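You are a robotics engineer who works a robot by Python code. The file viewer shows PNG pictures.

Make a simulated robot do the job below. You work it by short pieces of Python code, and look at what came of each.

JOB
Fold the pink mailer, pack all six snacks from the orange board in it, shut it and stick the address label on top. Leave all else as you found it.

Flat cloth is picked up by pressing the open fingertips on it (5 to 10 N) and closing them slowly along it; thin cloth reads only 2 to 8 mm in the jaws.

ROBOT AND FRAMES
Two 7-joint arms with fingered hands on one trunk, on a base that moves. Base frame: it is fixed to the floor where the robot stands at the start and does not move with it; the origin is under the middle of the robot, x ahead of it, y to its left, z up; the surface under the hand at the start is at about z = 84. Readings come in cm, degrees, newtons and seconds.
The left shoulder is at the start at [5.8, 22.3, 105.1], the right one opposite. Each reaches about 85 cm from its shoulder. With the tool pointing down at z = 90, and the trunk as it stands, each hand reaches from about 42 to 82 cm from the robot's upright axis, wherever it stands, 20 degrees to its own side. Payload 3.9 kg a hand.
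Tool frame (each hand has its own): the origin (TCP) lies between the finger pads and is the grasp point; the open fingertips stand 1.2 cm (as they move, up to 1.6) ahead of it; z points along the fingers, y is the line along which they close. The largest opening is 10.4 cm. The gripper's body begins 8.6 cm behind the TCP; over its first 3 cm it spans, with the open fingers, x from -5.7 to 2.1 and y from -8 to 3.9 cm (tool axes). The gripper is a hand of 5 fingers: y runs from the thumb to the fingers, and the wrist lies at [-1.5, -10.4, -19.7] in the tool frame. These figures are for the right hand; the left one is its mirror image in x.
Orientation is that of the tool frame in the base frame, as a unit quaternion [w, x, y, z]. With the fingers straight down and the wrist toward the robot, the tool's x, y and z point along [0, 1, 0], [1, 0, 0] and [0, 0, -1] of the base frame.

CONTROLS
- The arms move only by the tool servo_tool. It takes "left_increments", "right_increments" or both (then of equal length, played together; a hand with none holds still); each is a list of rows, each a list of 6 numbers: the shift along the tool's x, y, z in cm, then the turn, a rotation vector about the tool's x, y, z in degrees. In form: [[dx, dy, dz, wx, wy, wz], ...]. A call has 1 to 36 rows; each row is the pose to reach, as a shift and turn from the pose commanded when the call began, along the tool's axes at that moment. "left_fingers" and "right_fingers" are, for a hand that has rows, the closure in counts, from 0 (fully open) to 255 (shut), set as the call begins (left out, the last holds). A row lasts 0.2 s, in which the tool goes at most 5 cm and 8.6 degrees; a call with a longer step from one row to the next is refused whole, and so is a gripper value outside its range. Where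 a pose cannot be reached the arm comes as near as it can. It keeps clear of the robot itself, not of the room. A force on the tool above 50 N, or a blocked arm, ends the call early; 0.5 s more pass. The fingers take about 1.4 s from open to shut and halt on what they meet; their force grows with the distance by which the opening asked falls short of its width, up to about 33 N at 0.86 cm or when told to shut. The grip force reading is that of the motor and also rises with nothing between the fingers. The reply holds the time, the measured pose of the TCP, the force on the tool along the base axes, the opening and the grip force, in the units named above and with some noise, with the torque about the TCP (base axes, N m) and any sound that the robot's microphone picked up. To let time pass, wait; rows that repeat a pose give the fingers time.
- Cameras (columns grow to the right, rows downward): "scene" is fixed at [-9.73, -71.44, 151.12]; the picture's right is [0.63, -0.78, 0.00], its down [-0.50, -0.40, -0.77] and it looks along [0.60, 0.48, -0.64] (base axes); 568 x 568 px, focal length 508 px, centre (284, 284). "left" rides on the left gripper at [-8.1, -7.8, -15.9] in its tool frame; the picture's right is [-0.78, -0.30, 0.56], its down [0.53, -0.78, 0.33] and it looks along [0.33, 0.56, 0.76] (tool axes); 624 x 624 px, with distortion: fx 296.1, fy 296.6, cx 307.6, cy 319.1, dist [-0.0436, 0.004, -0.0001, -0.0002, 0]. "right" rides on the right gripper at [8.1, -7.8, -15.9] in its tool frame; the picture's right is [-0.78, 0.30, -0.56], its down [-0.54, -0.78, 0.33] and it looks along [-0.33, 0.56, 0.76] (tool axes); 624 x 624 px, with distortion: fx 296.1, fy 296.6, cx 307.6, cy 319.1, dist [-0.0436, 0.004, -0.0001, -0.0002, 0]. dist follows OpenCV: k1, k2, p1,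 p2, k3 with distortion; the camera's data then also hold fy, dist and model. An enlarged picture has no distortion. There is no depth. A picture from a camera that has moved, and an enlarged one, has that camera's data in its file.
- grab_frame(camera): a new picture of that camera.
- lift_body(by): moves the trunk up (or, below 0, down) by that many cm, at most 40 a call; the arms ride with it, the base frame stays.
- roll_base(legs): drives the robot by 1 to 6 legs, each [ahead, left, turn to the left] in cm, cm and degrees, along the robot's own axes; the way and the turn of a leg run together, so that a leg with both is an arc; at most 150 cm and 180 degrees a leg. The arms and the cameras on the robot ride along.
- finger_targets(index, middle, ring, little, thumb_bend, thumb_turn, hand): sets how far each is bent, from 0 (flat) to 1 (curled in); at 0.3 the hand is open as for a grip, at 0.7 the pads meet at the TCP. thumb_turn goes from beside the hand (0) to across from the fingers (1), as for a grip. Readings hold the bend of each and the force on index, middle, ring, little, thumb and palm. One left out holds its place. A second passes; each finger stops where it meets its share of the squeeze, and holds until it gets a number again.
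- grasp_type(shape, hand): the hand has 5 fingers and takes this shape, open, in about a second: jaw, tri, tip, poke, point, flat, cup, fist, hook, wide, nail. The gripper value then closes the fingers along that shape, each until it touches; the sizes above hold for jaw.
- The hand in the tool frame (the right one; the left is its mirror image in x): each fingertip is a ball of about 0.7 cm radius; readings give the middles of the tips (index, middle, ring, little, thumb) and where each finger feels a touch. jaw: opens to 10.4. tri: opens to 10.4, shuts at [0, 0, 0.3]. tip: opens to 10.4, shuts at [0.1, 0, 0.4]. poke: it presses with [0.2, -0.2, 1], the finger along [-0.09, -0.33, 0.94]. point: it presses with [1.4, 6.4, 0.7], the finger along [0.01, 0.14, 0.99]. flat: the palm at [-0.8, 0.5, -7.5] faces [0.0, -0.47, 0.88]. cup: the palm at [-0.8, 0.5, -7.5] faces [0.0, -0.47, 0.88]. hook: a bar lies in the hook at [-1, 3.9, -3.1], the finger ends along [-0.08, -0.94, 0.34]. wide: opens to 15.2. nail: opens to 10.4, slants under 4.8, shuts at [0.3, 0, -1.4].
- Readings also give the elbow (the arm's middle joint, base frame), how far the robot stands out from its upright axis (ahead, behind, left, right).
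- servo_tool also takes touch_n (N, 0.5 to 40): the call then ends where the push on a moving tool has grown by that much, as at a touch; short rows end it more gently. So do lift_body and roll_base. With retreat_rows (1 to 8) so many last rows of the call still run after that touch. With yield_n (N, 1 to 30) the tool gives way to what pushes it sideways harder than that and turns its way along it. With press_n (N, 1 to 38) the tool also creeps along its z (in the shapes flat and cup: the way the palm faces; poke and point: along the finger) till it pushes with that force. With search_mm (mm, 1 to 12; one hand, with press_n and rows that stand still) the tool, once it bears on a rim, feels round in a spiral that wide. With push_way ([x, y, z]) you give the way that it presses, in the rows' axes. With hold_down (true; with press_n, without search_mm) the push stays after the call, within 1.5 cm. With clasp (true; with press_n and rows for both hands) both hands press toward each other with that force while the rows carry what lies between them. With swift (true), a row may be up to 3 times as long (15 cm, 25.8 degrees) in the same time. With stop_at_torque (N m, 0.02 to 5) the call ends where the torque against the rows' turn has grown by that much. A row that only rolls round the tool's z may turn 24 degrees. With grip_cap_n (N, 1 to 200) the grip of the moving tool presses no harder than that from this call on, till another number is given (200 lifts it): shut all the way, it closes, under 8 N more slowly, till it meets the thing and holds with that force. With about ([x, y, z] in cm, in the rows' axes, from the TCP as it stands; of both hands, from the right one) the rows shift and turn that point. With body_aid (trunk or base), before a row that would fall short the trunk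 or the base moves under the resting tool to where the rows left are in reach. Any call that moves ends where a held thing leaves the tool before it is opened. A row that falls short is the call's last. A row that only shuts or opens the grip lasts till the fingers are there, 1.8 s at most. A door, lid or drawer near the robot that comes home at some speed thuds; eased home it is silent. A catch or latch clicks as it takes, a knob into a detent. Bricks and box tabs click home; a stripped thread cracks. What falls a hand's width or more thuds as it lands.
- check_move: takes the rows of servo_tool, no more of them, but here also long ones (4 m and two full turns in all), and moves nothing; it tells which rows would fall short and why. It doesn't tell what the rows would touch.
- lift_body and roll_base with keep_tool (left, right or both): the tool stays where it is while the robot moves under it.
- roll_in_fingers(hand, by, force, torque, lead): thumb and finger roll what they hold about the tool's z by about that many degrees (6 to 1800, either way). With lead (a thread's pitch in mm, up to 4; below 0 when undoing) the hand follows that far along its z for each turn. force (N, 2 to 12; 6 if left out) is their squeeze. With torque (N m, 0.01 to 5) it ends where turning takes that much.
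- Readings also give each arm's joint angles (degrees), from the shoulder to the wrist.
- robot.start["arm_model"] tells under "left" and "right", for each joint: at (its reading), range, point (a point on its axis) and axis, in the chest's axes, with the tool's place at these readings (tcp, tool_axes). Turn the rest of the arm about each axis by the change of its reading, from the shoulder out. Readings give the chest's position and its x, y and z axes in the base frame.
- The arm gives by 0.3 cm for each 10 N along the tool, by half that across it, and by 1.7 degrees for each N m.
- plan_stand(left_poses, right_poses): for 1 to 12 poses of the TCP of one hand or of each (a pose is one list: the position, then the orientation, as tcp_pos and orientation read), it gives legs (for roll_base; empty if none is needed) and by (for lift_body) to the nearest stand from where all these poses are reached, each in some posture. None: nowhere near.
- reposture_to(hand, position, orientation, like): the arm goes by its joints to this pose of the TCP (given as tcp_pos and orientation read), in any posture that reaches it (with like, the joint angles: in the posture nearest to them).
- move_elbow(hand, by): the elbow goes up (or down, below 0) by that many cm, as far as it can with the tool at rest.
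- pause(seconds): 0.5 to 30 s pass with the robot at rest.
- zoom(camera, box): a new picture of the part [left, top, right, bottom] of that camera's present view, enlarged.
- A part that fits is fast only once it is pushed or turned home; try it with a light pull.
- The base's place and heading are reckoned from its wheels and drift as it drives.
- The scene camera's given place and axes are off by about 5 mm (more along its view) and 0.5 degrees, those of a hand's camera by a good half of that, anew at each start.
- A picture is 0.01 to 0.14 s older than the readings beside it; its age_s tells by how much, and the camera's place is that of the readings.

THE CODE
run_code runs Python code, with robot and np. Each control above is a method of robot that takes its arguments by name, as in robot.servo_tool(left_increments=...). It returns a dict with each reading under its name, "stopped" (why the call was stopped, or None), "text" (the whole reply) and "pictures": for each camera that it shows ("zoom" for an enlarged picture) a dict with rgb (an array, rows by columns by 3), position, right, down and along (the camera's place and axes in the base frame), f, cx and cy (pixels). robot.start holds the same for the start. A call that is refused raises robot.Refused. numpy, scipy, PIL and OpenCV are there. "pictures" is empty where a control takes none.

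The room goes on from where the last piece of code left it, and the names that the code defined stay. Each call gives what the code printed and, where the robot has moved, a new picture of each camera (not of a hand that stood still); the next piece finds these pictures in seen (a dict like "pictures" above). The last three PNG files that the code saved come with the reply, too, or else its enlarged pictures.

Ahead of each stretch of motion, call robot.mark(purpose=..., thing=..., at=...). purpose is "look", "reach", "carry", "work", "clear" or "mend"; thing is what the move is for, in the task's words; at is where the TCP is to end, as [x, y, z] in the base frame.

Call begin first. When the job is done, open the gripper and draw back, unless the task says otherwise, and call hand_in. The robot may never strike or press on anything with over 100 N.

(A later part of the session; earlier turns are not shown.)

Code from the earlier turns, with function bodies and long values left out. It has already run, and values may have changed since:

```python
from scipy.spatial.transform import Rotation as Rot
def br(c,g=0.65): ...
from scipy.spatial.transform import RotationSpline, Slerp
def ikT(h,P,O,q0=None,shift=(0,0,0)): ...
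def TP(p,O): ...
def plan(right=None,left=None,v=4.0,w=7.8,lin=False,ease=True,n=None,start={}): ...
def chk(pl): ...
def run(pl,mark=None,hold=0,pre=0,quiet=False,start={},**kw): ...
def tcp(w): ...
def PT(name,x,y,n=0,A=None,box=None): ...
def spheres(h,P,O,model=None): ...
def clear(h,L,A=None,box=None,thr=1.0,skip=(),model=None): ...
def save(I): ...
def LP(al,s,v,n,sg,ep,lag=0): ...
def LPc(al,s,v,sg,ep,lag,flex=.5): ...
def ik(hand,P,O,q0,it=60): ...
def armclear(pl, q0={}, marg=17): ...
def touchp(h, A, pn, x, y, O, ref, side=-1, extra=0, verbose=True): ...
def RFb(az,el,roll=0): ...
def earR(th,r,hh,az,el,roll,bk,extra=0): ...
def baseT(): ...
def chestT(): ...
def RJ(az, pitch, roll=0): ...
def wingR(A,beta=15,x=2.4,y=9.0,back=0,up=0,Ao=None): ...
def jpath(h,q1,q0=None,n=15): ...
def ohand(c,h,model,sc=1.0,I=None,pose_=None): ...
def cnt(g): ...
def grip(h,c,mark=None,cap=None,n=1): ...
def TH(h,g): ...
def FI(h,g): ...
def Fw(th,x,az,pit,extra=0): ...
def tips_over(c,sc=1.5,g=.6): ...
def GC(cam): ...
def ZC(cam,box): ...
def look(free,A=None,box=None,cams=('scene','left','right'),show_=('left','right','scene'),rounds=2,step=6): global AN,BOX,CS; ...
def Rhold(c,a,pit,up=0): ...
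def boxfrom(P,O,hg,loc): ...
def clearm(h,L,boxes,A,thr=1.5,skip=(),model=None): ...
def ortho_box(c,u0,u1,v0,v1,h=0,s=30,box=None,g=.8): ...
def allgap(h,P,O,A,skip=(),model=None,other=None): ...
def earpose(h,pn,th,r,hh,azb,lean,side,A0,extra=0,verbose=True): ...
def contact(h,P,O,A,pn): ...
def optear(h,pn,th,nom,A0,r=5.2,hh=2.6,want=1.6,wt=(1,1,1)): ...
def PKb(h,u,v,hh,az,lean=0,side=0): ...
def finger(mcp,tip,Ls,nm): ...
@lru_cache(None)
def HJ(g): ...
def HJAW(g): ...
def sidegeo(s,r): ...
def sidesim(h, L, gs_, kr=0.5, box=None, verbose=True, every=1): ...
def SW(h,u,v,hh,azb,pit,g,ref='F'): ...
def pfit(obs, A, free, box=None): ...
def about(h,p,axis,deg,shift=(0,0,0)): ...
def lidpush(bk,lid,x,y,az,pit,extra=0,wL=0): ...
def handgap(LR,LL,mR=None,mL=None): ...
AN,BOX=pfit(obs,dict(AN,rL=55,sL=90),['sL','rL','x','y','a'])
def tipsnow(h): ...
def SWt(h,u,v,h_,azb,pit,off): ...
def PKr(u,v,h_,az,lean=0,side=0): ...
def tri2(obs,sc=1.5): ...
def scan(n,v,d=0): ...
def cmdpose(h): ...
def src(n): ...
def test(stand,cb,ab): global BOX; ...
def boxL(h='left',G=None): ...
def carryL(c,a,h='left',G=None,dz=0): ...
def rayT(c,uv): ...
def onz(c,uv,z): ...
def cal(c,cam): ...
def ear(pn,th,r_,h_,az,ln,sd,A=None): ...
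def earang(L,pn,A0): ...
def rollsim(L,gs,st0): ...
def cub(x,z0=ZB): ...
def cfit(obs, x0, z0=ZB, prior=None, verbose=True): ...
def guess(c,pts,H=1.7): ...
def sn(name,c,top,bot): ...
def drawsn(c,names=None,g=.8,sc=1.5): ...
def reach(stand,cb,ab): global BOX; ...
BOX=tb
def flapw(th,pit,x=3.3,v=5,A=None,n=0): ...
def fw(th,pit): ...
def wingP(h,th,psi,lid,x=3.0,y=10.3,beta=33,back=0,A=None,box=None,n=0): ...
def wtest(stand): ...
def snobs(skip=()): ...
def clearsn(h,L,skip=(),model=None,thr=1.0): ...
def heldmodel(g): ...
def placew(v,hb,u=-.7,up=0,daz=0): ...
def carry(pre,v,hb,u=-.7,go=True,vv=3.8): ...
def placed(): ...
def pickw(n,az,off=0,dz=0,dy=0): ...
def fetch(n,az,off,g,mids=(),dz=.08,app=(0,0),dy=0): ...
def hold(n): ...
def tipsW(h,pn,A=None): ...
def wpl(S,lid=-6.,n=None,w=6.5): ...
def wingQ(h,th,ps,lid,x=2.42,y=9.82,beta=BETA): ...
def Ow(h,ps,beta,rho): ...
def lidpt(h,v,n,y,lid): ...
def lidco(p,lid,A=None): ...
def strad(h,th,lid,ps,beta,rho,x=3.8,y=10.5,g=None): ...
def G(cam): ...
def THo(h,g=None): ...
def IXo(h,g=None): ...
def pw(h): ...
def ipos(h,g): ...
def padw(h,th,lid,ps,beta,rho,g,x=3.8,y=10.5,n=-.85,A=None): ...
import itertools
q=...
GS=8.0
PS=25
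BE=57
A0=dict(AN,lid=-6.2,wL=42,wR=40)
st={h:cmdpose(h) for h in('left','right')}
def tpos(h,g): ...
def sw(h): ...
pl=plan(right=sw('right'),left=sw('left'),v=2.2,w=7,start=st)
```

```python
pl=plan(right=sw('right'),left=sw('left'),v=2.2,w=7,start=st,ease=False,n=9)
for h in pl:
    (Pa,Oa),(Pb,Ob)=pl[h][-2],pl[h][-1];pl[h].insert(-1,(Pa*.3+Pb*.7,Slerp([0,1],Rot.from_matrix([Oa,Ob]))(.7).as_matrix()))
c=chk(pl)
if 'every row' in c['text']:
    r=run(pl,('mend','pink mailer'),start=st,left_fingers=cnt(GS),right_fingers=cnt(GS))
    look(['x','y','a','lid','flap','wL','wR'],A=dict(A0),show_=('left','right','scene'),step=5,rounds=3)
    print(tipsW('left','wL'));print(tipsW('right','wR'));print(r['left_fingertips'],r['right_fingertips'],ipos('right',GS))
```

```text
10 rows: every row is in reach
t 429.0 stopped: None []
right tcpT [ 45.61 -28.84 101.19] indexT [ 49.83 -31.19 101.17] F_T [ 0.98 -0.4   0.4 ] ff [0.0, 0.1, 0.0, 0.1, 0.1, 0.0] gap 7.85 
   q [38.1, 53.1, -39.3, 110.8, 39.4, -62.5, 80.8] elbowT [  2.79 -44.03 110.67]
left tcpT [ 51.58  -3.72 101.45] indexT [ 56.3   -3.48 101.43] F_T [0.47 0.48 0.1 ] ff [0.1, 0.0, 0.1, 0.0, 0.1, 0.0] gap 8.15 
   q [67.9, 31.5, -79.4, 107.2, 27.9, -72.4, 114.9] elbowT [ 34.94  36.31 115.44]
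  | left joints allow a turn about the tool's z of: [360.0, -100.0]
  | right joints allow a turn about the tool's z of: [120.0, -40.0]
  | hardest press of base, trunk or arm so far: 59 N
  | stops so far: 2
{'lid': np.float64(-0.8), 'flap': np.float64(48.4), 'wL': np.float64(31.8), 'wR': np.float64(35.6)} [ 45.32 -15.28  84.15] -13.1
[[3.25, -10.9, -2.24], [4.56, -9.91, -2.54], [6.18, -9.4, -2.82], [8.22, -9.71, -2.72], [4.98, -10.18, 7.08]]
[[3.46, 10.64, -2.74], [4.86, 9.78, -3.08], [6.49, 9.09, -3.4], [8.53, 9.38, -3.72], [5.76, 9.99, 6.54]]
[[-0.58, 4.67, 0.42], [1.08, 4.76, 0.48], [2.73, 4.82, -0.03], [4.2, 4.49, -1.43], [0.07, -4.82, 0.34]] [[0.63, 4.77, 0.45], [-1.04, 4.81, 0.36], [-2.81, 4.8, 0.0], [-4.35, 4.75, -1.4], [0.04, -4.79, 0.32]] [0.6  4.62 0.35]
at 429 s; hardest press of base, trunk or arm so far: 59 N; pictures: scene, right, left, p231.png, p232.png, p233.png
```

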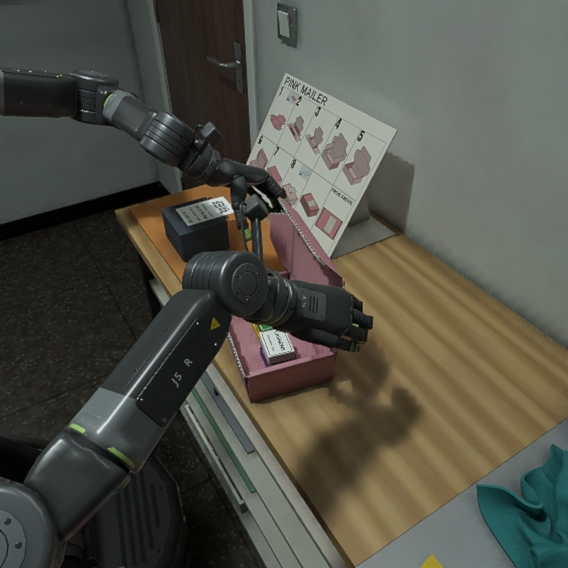

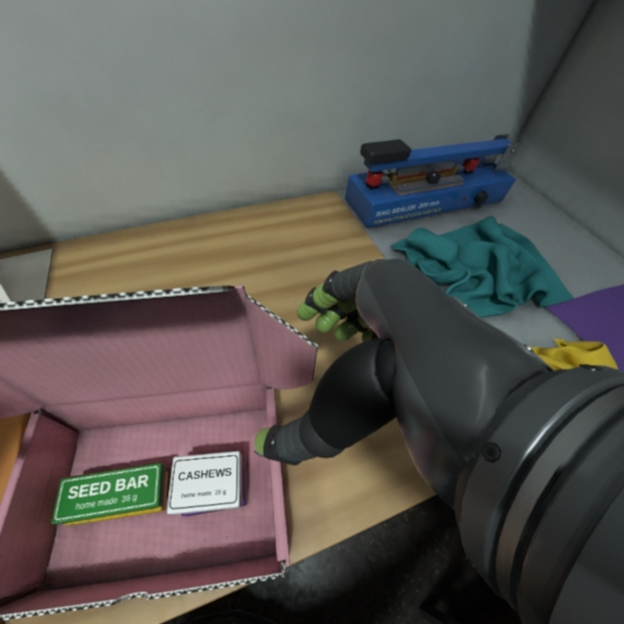

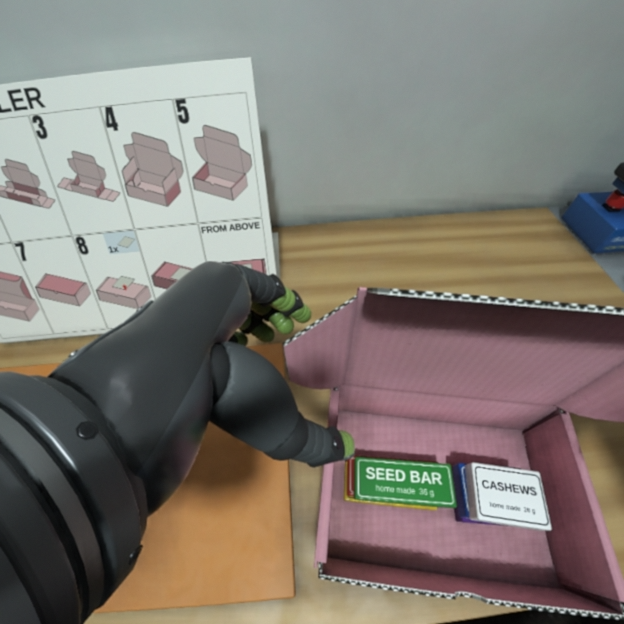

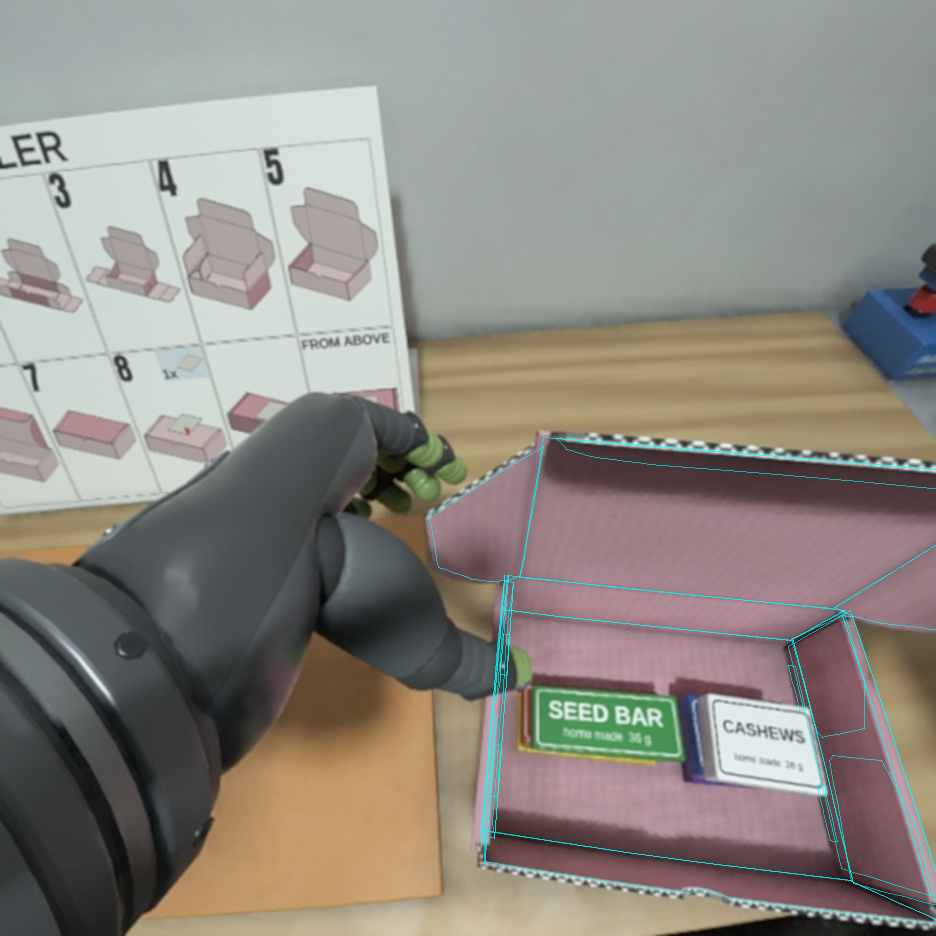

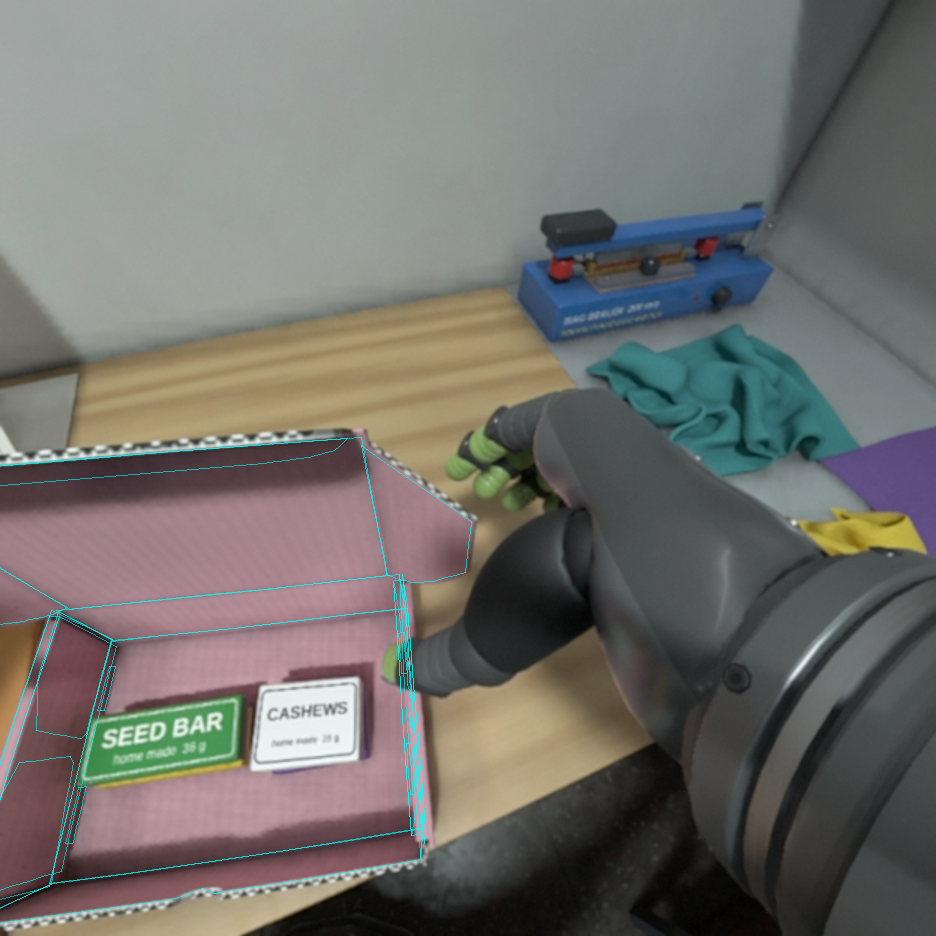

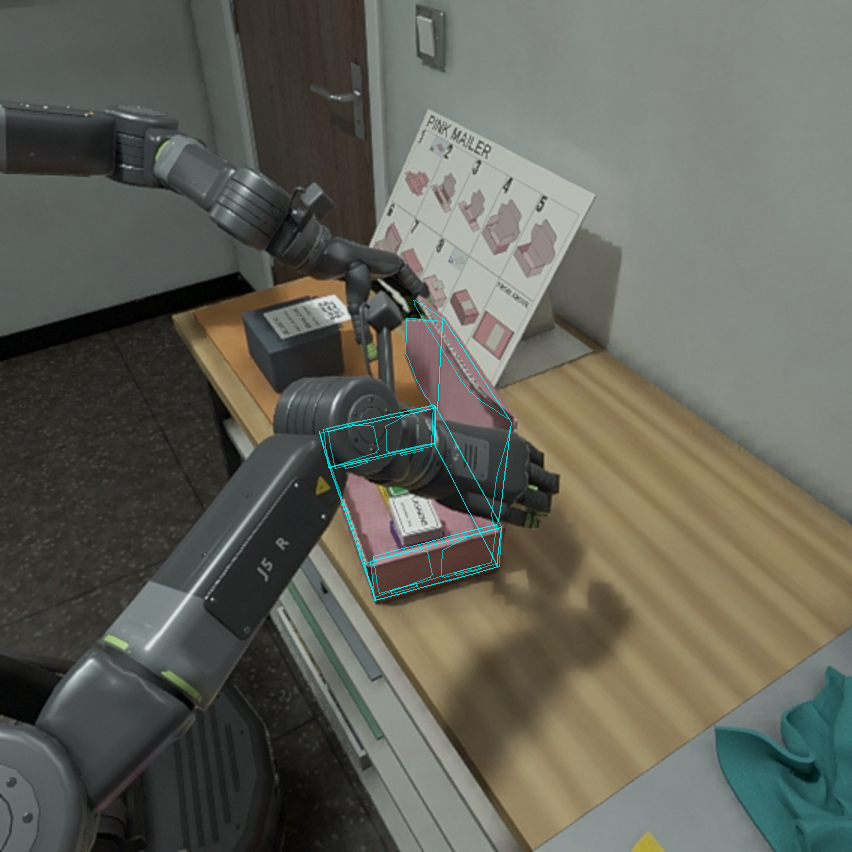

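```python
A0=dict(AN)
def ipos(h,g=None): 
    return np.array([.6 if h=='right' else -.6,4.72+((g or 8)-8)/2,.43])
st={h:cmdpose(h) for h in('left','right')}
def pw(h,S): return [padw(h,th,l,PS,BE,0,GS,x,10.7) for th,l,x in S]
S=[(30,-.8,4.4),(42,-1.2,4.3),(55,-2,4.15),(68,-3,3.95)]
pl=plan(right=pw('right',S),left=pw('left',S),v=.8,start=st);c=chk(pl)
if 'every row' in c['text']:
    r=run(pl,('work','pink mailer'),start=st)
    look(['x','y','a','lid','wL','wR'],A=dict(A0,wL=63,wR=63),show_=('left','right'),step=4,rounds=2)
    print(tipsW('left','wL'));print(tipsW('right','wR'))
```

```text
7 rows: every row is in reach
t 430.9 stopped: None []
right tcpT [ 43.09 -26.1  101.54] indexT [ 47.24 -28.45 101.5 ] F_T [-0.21 -0.92  0.4 ] ff [1.6, 0.0, 0.0, 0.0, 0.0, 0.0] gap 7.84 
   q [35.3, 53.6, -39.0, 118.2, 35.7, -66.3, 86.1] elbowT [  2.05 -43.97 110.34]
left tcpT [ 48.02  -4.58 101.54] indexT [ 52.88  -4.27 101.54] F_T [ 1.4  2.7 -0.8] ff [2.0, 0.1, 0.0, 0.1, 0.1, 0.0] gap 7.95 
   q [67.5, 29.6, -80.3, 112.3, 26.3, -78.9, 119.1] elbowT [ 35.05  35.09 115.15]
  | left_touch: [[-0.72, 4.27, 0.49], -, -, -, -]
  | right_touch: [[0.82, 4.25, 0.44], -, -, -, -]
  | left joints allow a turn about the tool's z of: [360.0, -90.0]
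  | right joints allow a turn about the tool's z of: [110.0, -40.0]
  | hardest press of base, trunk or arm so far: 59 N
  | stops so far: 2
{'lid': np.float64(2.9), 'wL': np.float64(54.3), 'wR': np.float64(53.6)} [ 45.27 -15.44  84.15] -13.1
[[3.3, -11.04, -0.77], [4.55, -10.03, -1.37], [5.98, -9.57, -2.22], [7.88, -9.96, -2.9], [8.5, -10.9, 7.38]]
[[3.1, 10.99, -0.43], [4.3, 10.19, -1.17], [5.79, 9.54, -1.96], [7.62, 9.89, -2.9], [8.1, 10.93, 7.68]]
at 431 s; hardest press of base, trunk or arm so far: 59 N; pictures: scene, right, left, p234.png, p235.png
```

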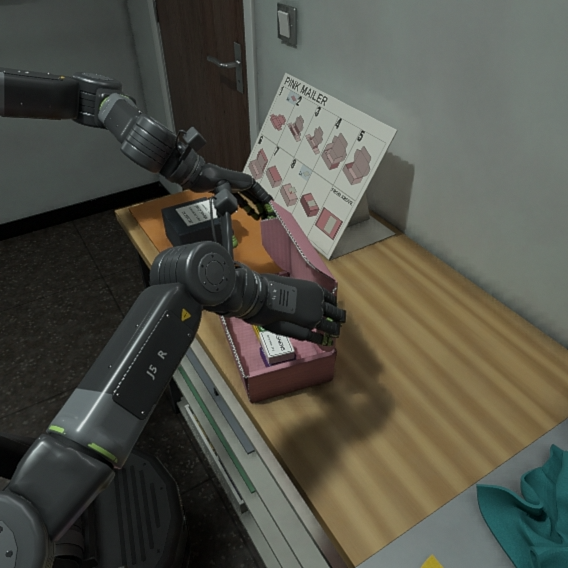

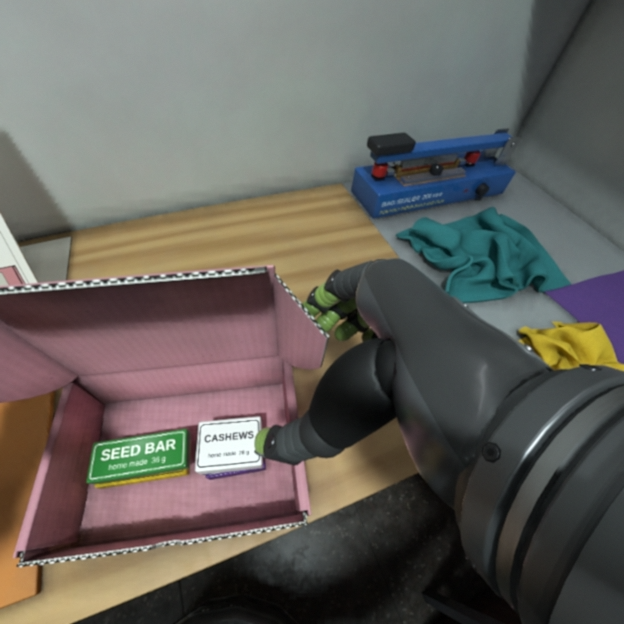

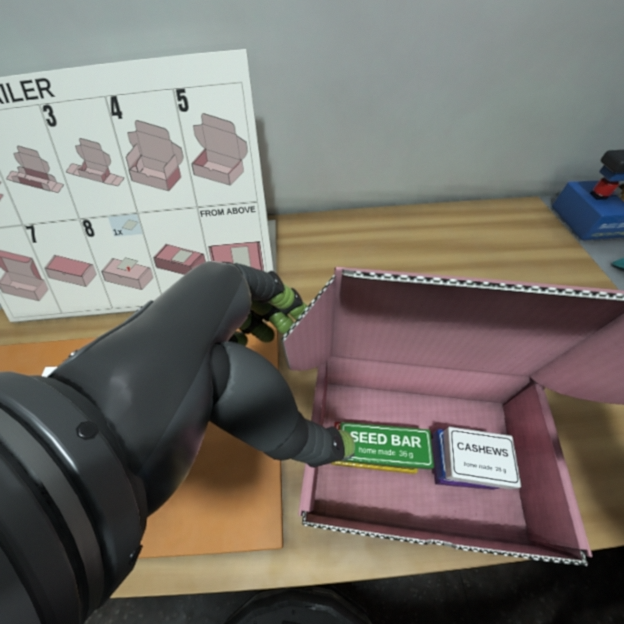

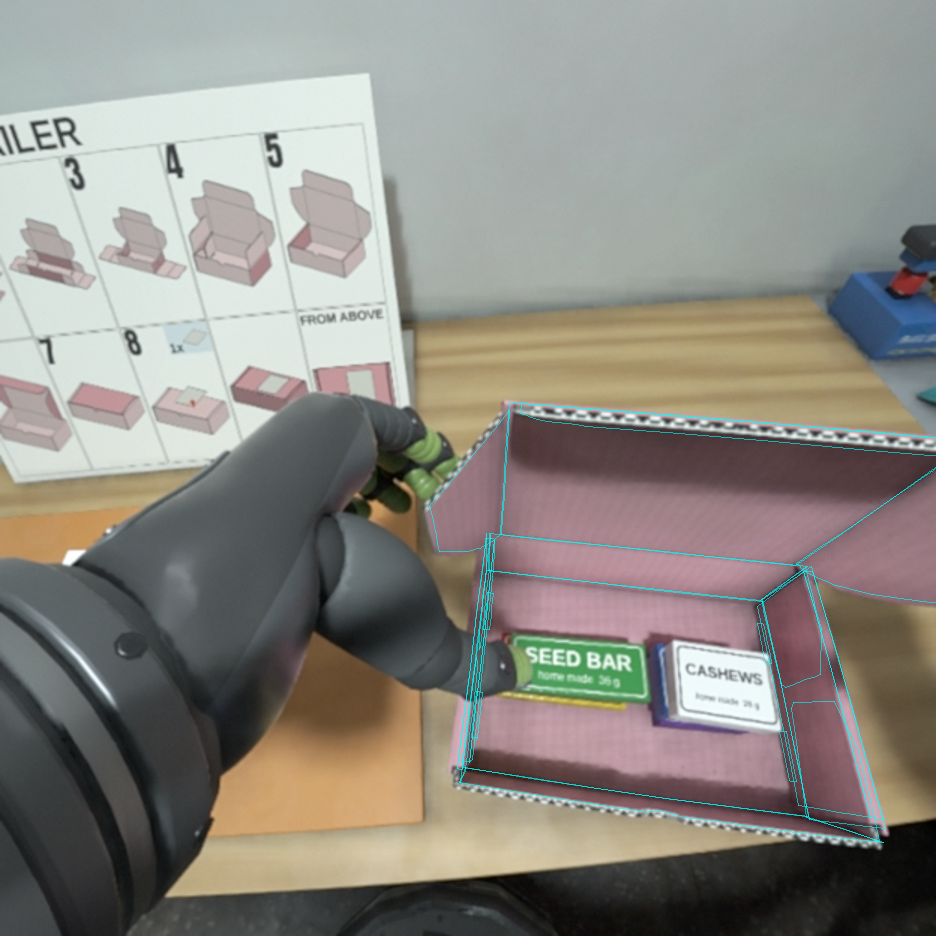

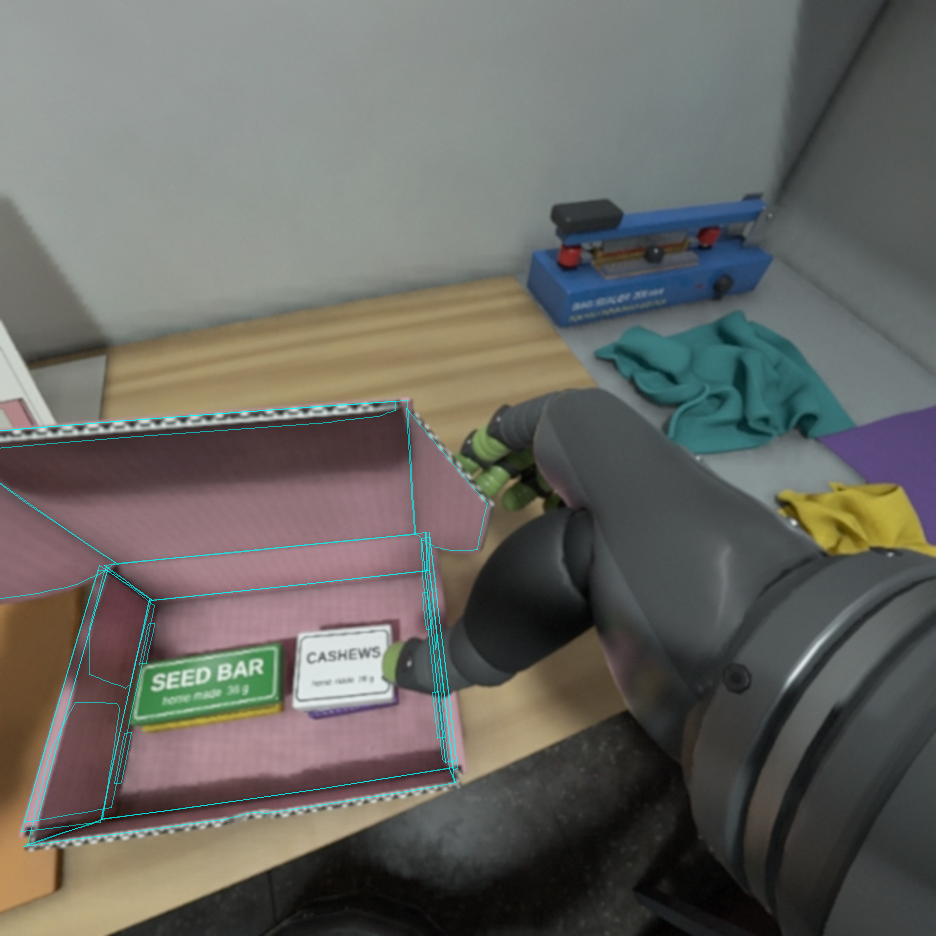

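```python
A0=dict(AN)
st={h:cmdpose(h) for h in('left','right')}
for h in st: print(lidco(st[h][0]+st[h][1]@ipos(h),A0['lid']).round(2))
def pw(h,S): return [padw(h,th,l,PS,BE,0,GS,x,10.95,n) for th,l,x,n in S]
S=[(66,1.3,3.05,-.52),(80,-.5,2.9,-.47),(94,-1.5,2.72,-.42)]
pl=plan(right=pw('right',S),left=pw('left',S),v=.6,start=st);c=chk(pl)
for h in pl: print([lidco(P+O@ipos(h),A0['lid']).round(2).tolist() for P,O in pl[h]])
handgap(pl['right'],pl['left'],HJAW(GS),HJAW(GS))
if 'every row' in c['text']:
    r=run(pl,('work','pink mailer'),start=st)
    look(['x','y','a','lid','wL','wR'],A=dict(A0,wL=91,wR=91,lid=0),show_=('left','right'),step=4,rounds=2)
    print(tipsW('left','wL'));print(tipsW('right','wR'))
```

```text
[12.48  2.24 11.01]
[-12.16   2.25  11.  ]
6 rows: every row is in reach
[[-11.91, 2.27, 11.01], [-11.5, 2.25, 11.04], [-11.1, 2.15, 11.09], [-10.69, 2.04, 11.11], [-10.42, 1.95, 11.12], [-10.28, 1.9, 11.13]]
[[12.19, 2.28, 11.01], [11.71, 2.27, 11.02], [11.23, 2.18, 11.07], [10.76, 2.06, 11.11], [10.44, 1.96, 11.12], [10.28, 1.9, 11.13]]
hand-hand gap (8.9, 'cam', 'cam', 5)
t 432.7 stopped: None []
right tcpT [ 43.83 -24.66 101.7 ] indexT [ 47.96 -27.03 101.62] F_T [-1.51 -3.9   0.1 ] ff [3.9, 0.0, 0.0, 0.0, 0.1, 0.0] gap 7.87 
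   q [37.0, 50.4, -40.1, 117.8, 34.6, -69.2, 86.6] elbowT [  3.56 -43.06 109.47]
left tcpT [ 47.97  -6.69 101.72] indexT [ 52.68  -6.39 101.75] F_T [ 2.05  3.56 -0.3 ] ff [3.6, 0.0, 0.1, 0.1, 0.0, 0.0] gap 8.05 
   q [67.6, 26.0, -80.2, 109.9, 25.4, -79.8, 119.2] elbowT [ 35.25  33.4  115.12]
  | left_touch: [[-1.06, 4.89, 0.9], -, -, -, -]
  | right_touch: [[1.02, 4.53, 0.81], -, -, -, -]
  | left joints allow a turn about the tool's z of: [360.0, -90.0]
  | right joints allow a turn about the tool's z of: [100.0, -50.0]
  | hardest press of base, trunk or arm so far: 59 N
  | stops so far: 2
{'lid': np.float64(-2.7), 'wL': np.float64(99.7), 'wR': np.float64(96.1)} [ 45.22 -15.49  84.15] -13.4
[[2.9, -11.0, -1.05], [3.11, -9.93, -2.35], [3.47, -9.41, -3.96], [4.14, -9.76, -5.81], [12.13, -9.96, 1.01]]
[[2.75, 10.88, -0.83], [3.04, 10.02, -2.16], [3.54, 9.3, -3.74], [4.27, 9.57, -5.68], [11.87, 10.06, 1.76]]
at 433 s; hardest press of base, trunk or arm so far: 59 N; pictures: scene, right, left, p236.png, p237.png
```

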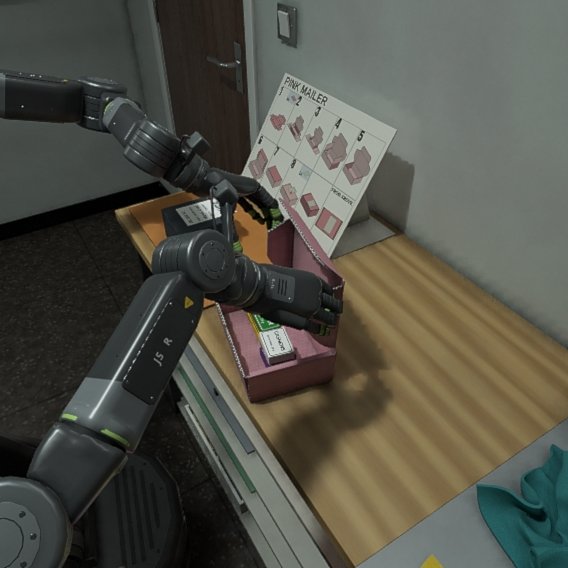

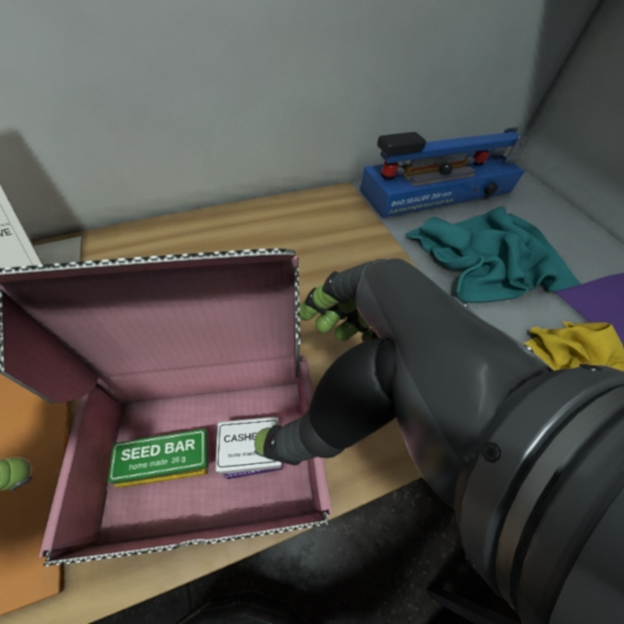

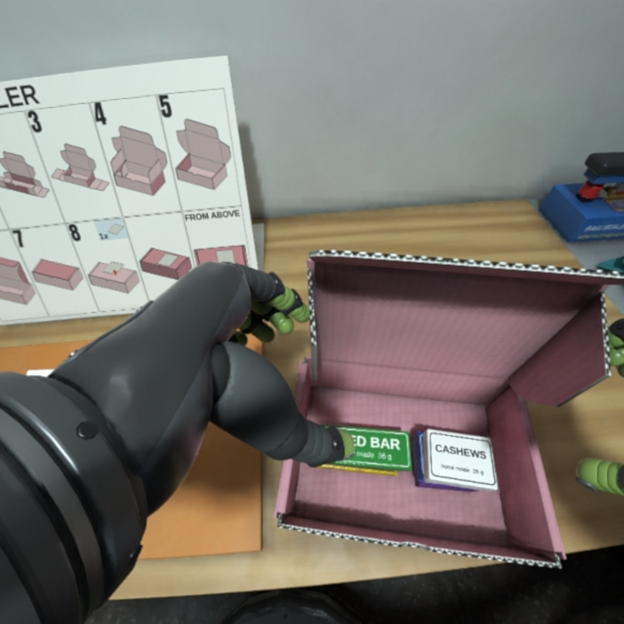

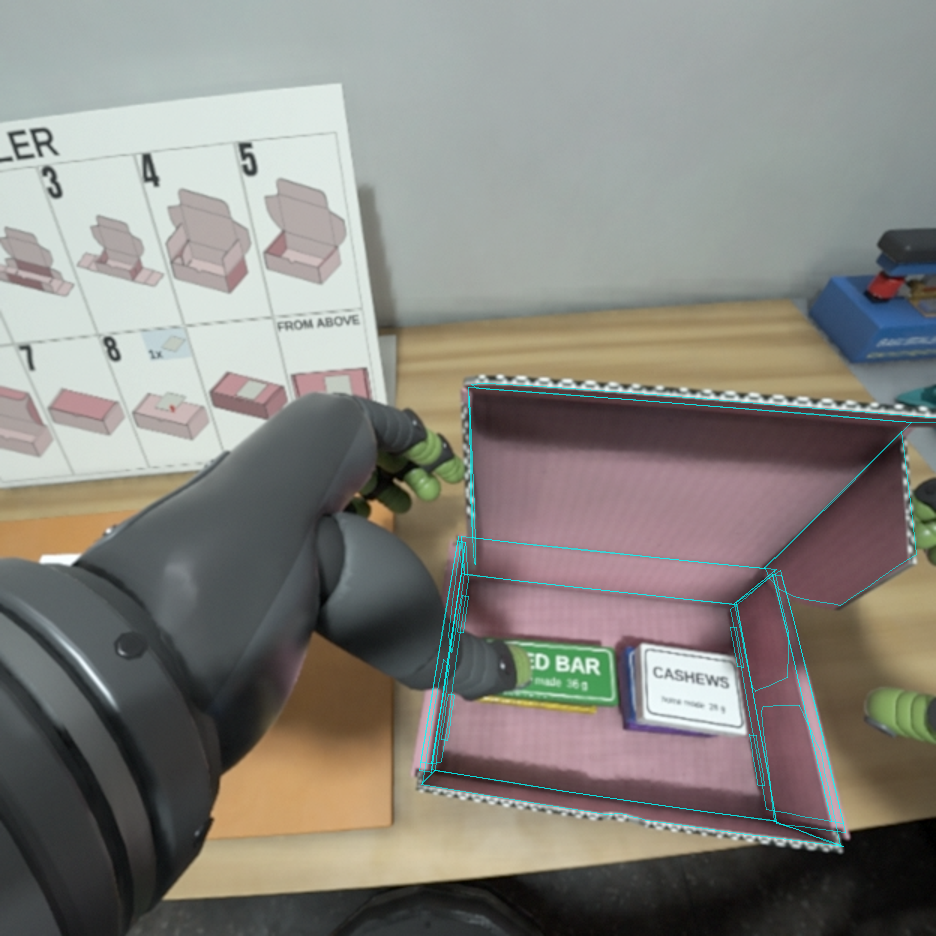

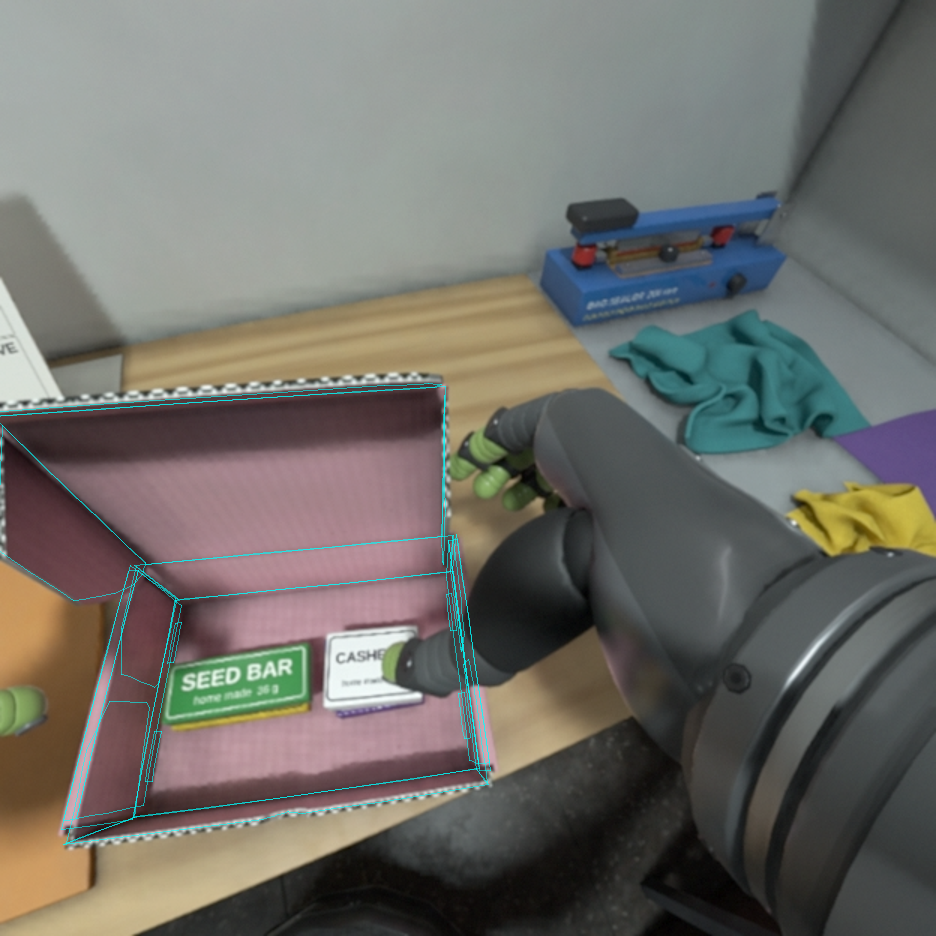

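```python
A0=dict(AN)
st={h:cmdpose(h) for h in('left','right')}
C0={h:lidco(st[h][0]+st[h][1]@ipos(h),A0['lid']) for h in st};print(C0)
def cw(h,lid,ps,dn=0,dy=0,dv=0,rho=0,be=BE):
    v,n,y=C0[h];return (PT('lid',y+dy,v-np.sign(v)*dv,n+dn,dict(A0,lid=lid)),Ow(h,ps,be,rho),ipos(h))
S=[(6,26),(16,27.5),(26,29),(36,30)]
pl=plan(**{h:[cw(h,l,ps) for l,ps in S] for h in('right','left')},v=1.1,start=st);c=chk(pl)
g=handgap(pl['right'],pl['left'],HJAW(GS),HJAW(GS));armclear(pl)
for h in pl: clear(h,pl[h][-1:],dict(A0,lid=36),BOX,1.0,model=HJAW(GS))
if 'every row' in c['text'] and g>3:
    r=run(pl,('work','pink mailer'),start=st)
    look(['x','y','a','lid','wL','wR'],A=dict(A0,lid=34),show_=('left','right','scene'),step=4,rounds=2)
    print(tipsW('left','wL'));print(tipsW('right','wR'))
```

```text
{'left': array([10.39,  2.99, 10.85]), 'right': array([-10.18,   2.86,  10.88])}
9 rows: every row is in reach
hand-hand gap (6.7, 'cam', 'cam', 8)
right arm gap (9.0, 'cabinet', 8, np.float64(0.0)) elbow z [109, 109, 109, 108, 108, 108, 108, 108, 108] q [ 25.  53. -41. 129.  20. -72. 100.] err 0.0
left arm gap (13.9, 'disp', 8, np.float64(0.0)) elbow z [114, 114, 113, 113, 113, 112, 112, 111, 111] q [ 61.  24. -85. 118.  16. -90. 130.] err 0.0
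right clear<1: {'itip/wR': (-0.4, 0), 'idip/wR': (0.5, 0), 'mtip/wR': (0.9, 0)}
left clear<1: {'itip/wL': (0.0, 0), 'idip/wL': (0.9, 0)}
t 435.8 stopped: None []
right tcpT [ 37.84 -22.51  98.01] indexT [ 41.78 -25.18  97.97] F_T [ 0.22 -0.03 -0.9 ] ff [0.0, 0.0, 0.0, 0.0, 0.0, 0.0] gap 7.87 
   q [25.2, 54.0, -41.4, 129.4, 21.0, -70.9, 99.9] elbowT [ -1.13 -43.59 108.48]
left tcpT [41.52 -5.62 97.88] indexT [46.2  -5.01 97.95] F_T [-0.3  -1.27  0.4 ] ff [0.0, 0.0, 0.0, 0.1, 0.0, 0.0] gap 8.12 
   q [61.1, 24.6, -85.0, 118.5, 15.5, -90.0, 128.9] elbowT [ 34.    32.99 111.5 ]
  | left joints allow a turn about the tool's z of: [360.0, -60.0]
  | right joints allow a turn about the tool's z of: [90.0, -60.0]
  | hardest press of base, trunk or arm so far: 59 N
  | stops so far: 2
{'lid': np.float64(-3.2), 'wL': np.float64(54.8), 'wR': np.float64(51.7)} [ 44.93 -15.22  84.15] -13.4
[[7.5, -6.63, 5.08], [8.6, -5.56, 4.36], [10.04, -5.03, 3.56], [11.95, -5.26, 2.79], [12.03, -5.46, 13.36]]
[[7.03, 6.69, 5.09], [8.21, 5.8, 4.42], [9.71, 5.06, 3.76], [11.65, 5.29, 3.03], [11.07, 5.74, 13.65]]
at 436 s; hardest press of base, trunk or arm so far: 59 N; pictures: scene, right, left, p238.png, p239.png, p240.png
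```

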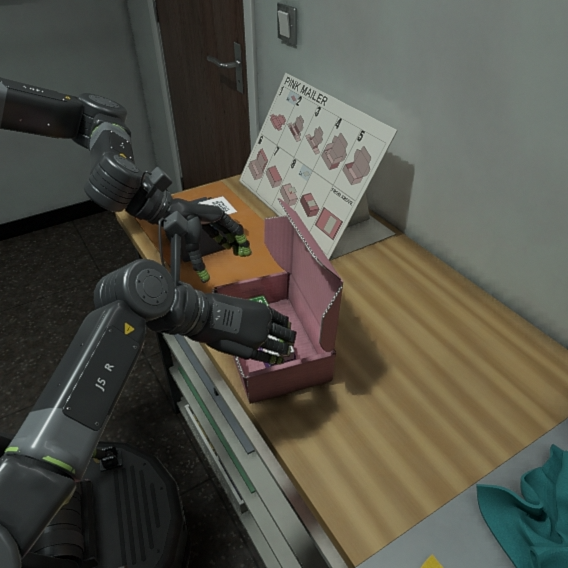

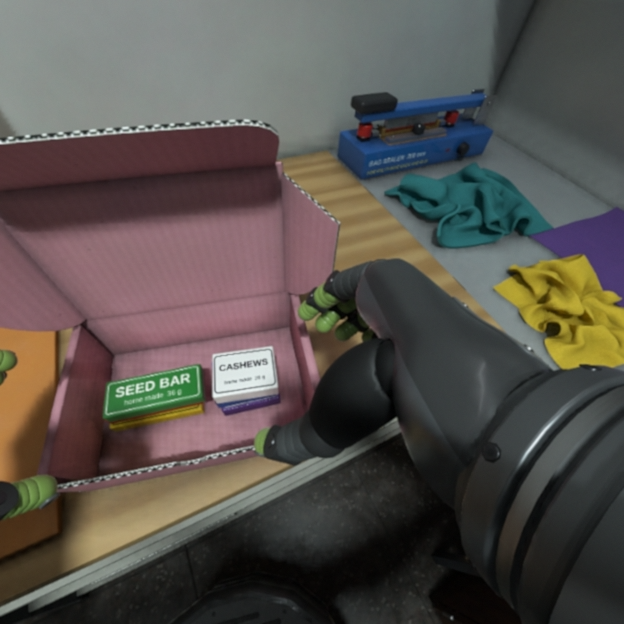

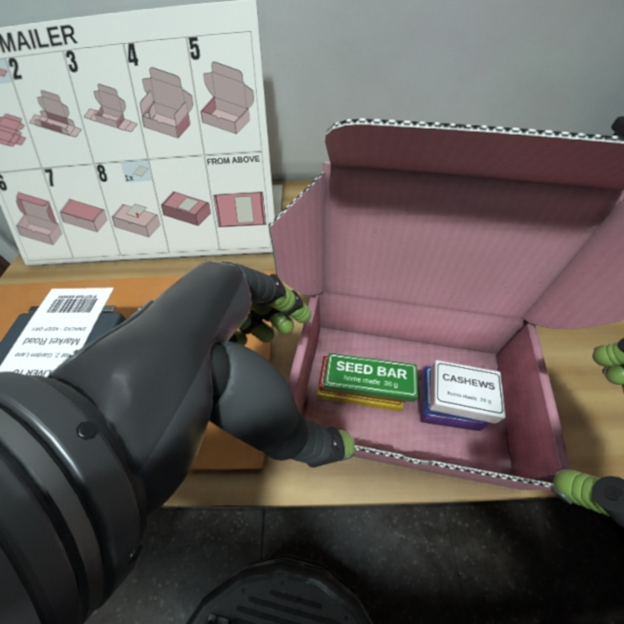

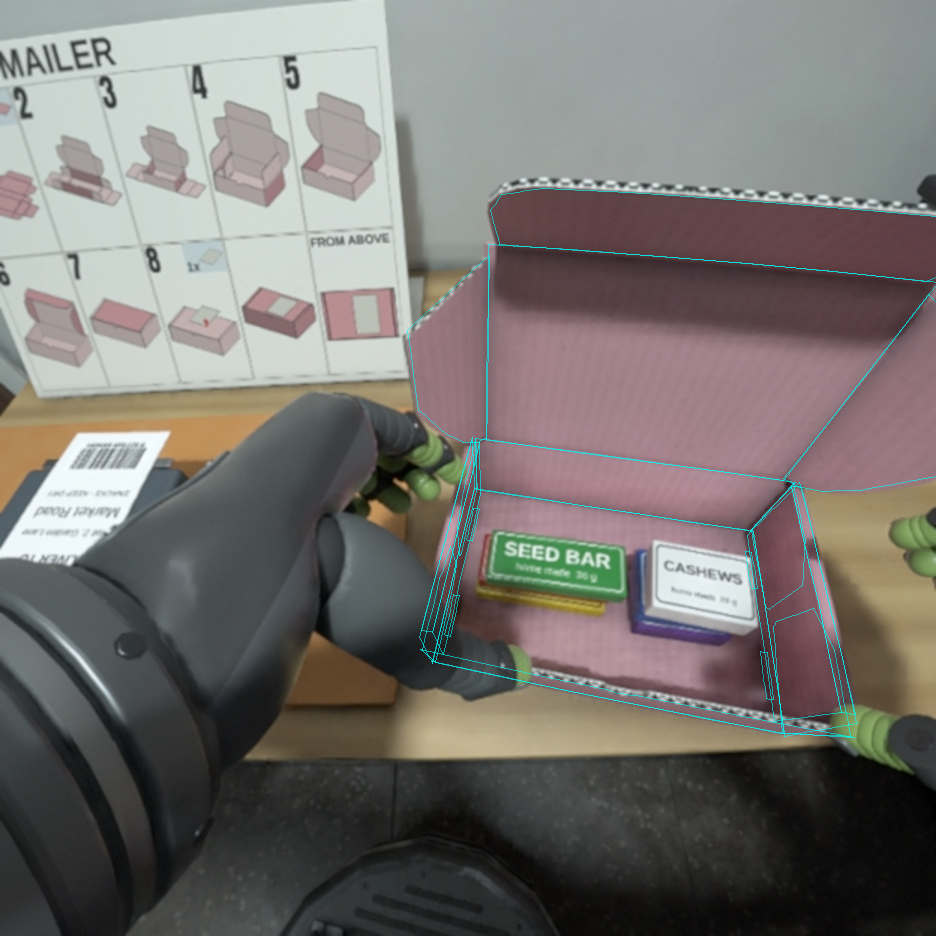

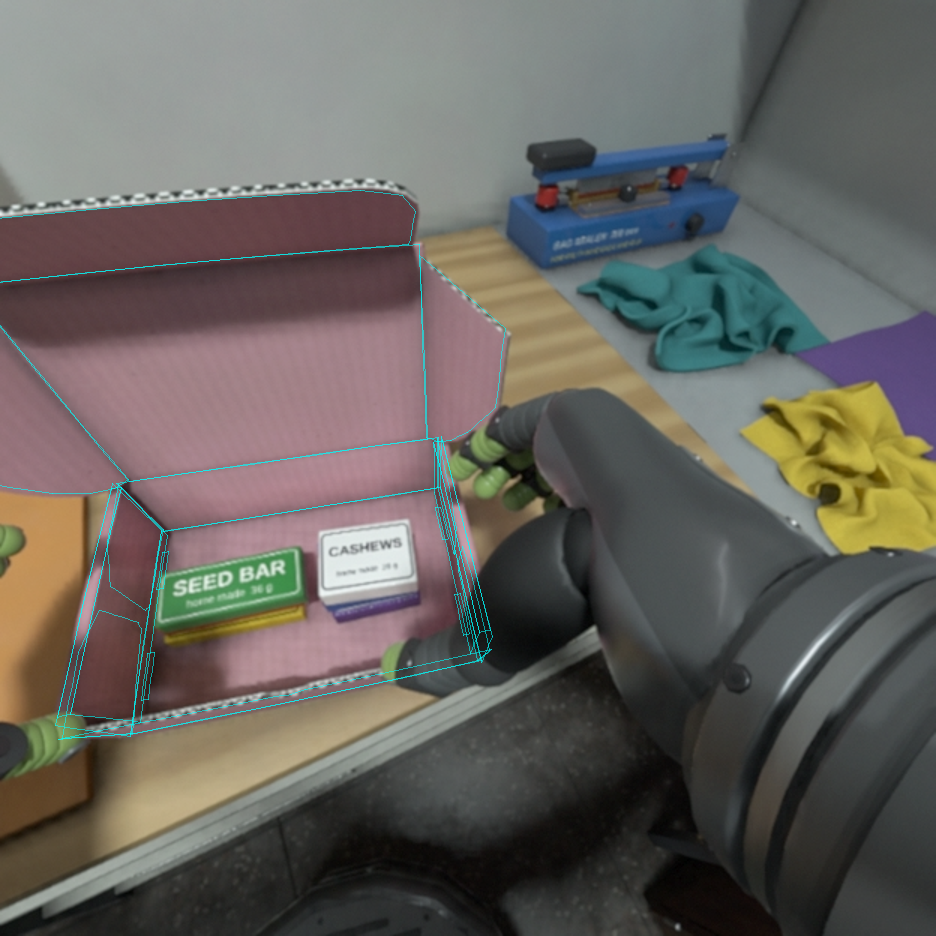

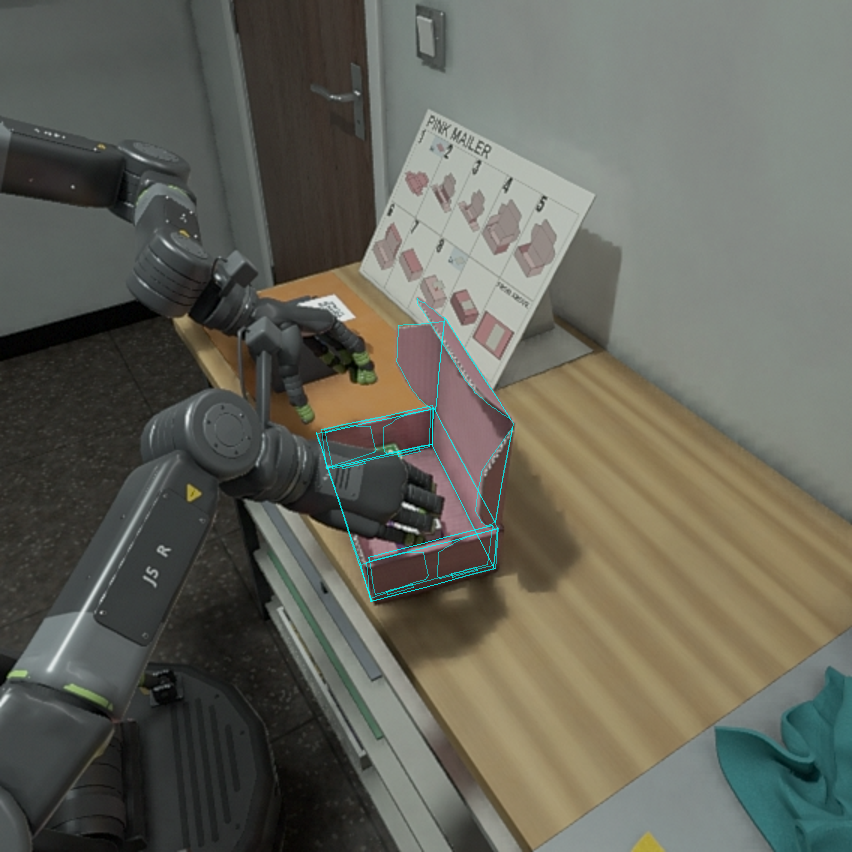

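```python
save(br(ZC('left',[520,420,624,524])))
save(br(ZC('left',[235,240,355,360])))
save(br(ZC('left',[480,270,600,390])))
```

```text
at 436 s; hardest press of base, trunk or arm so far: 59 N; pictures: p241.png, p242.png, p243.png
```

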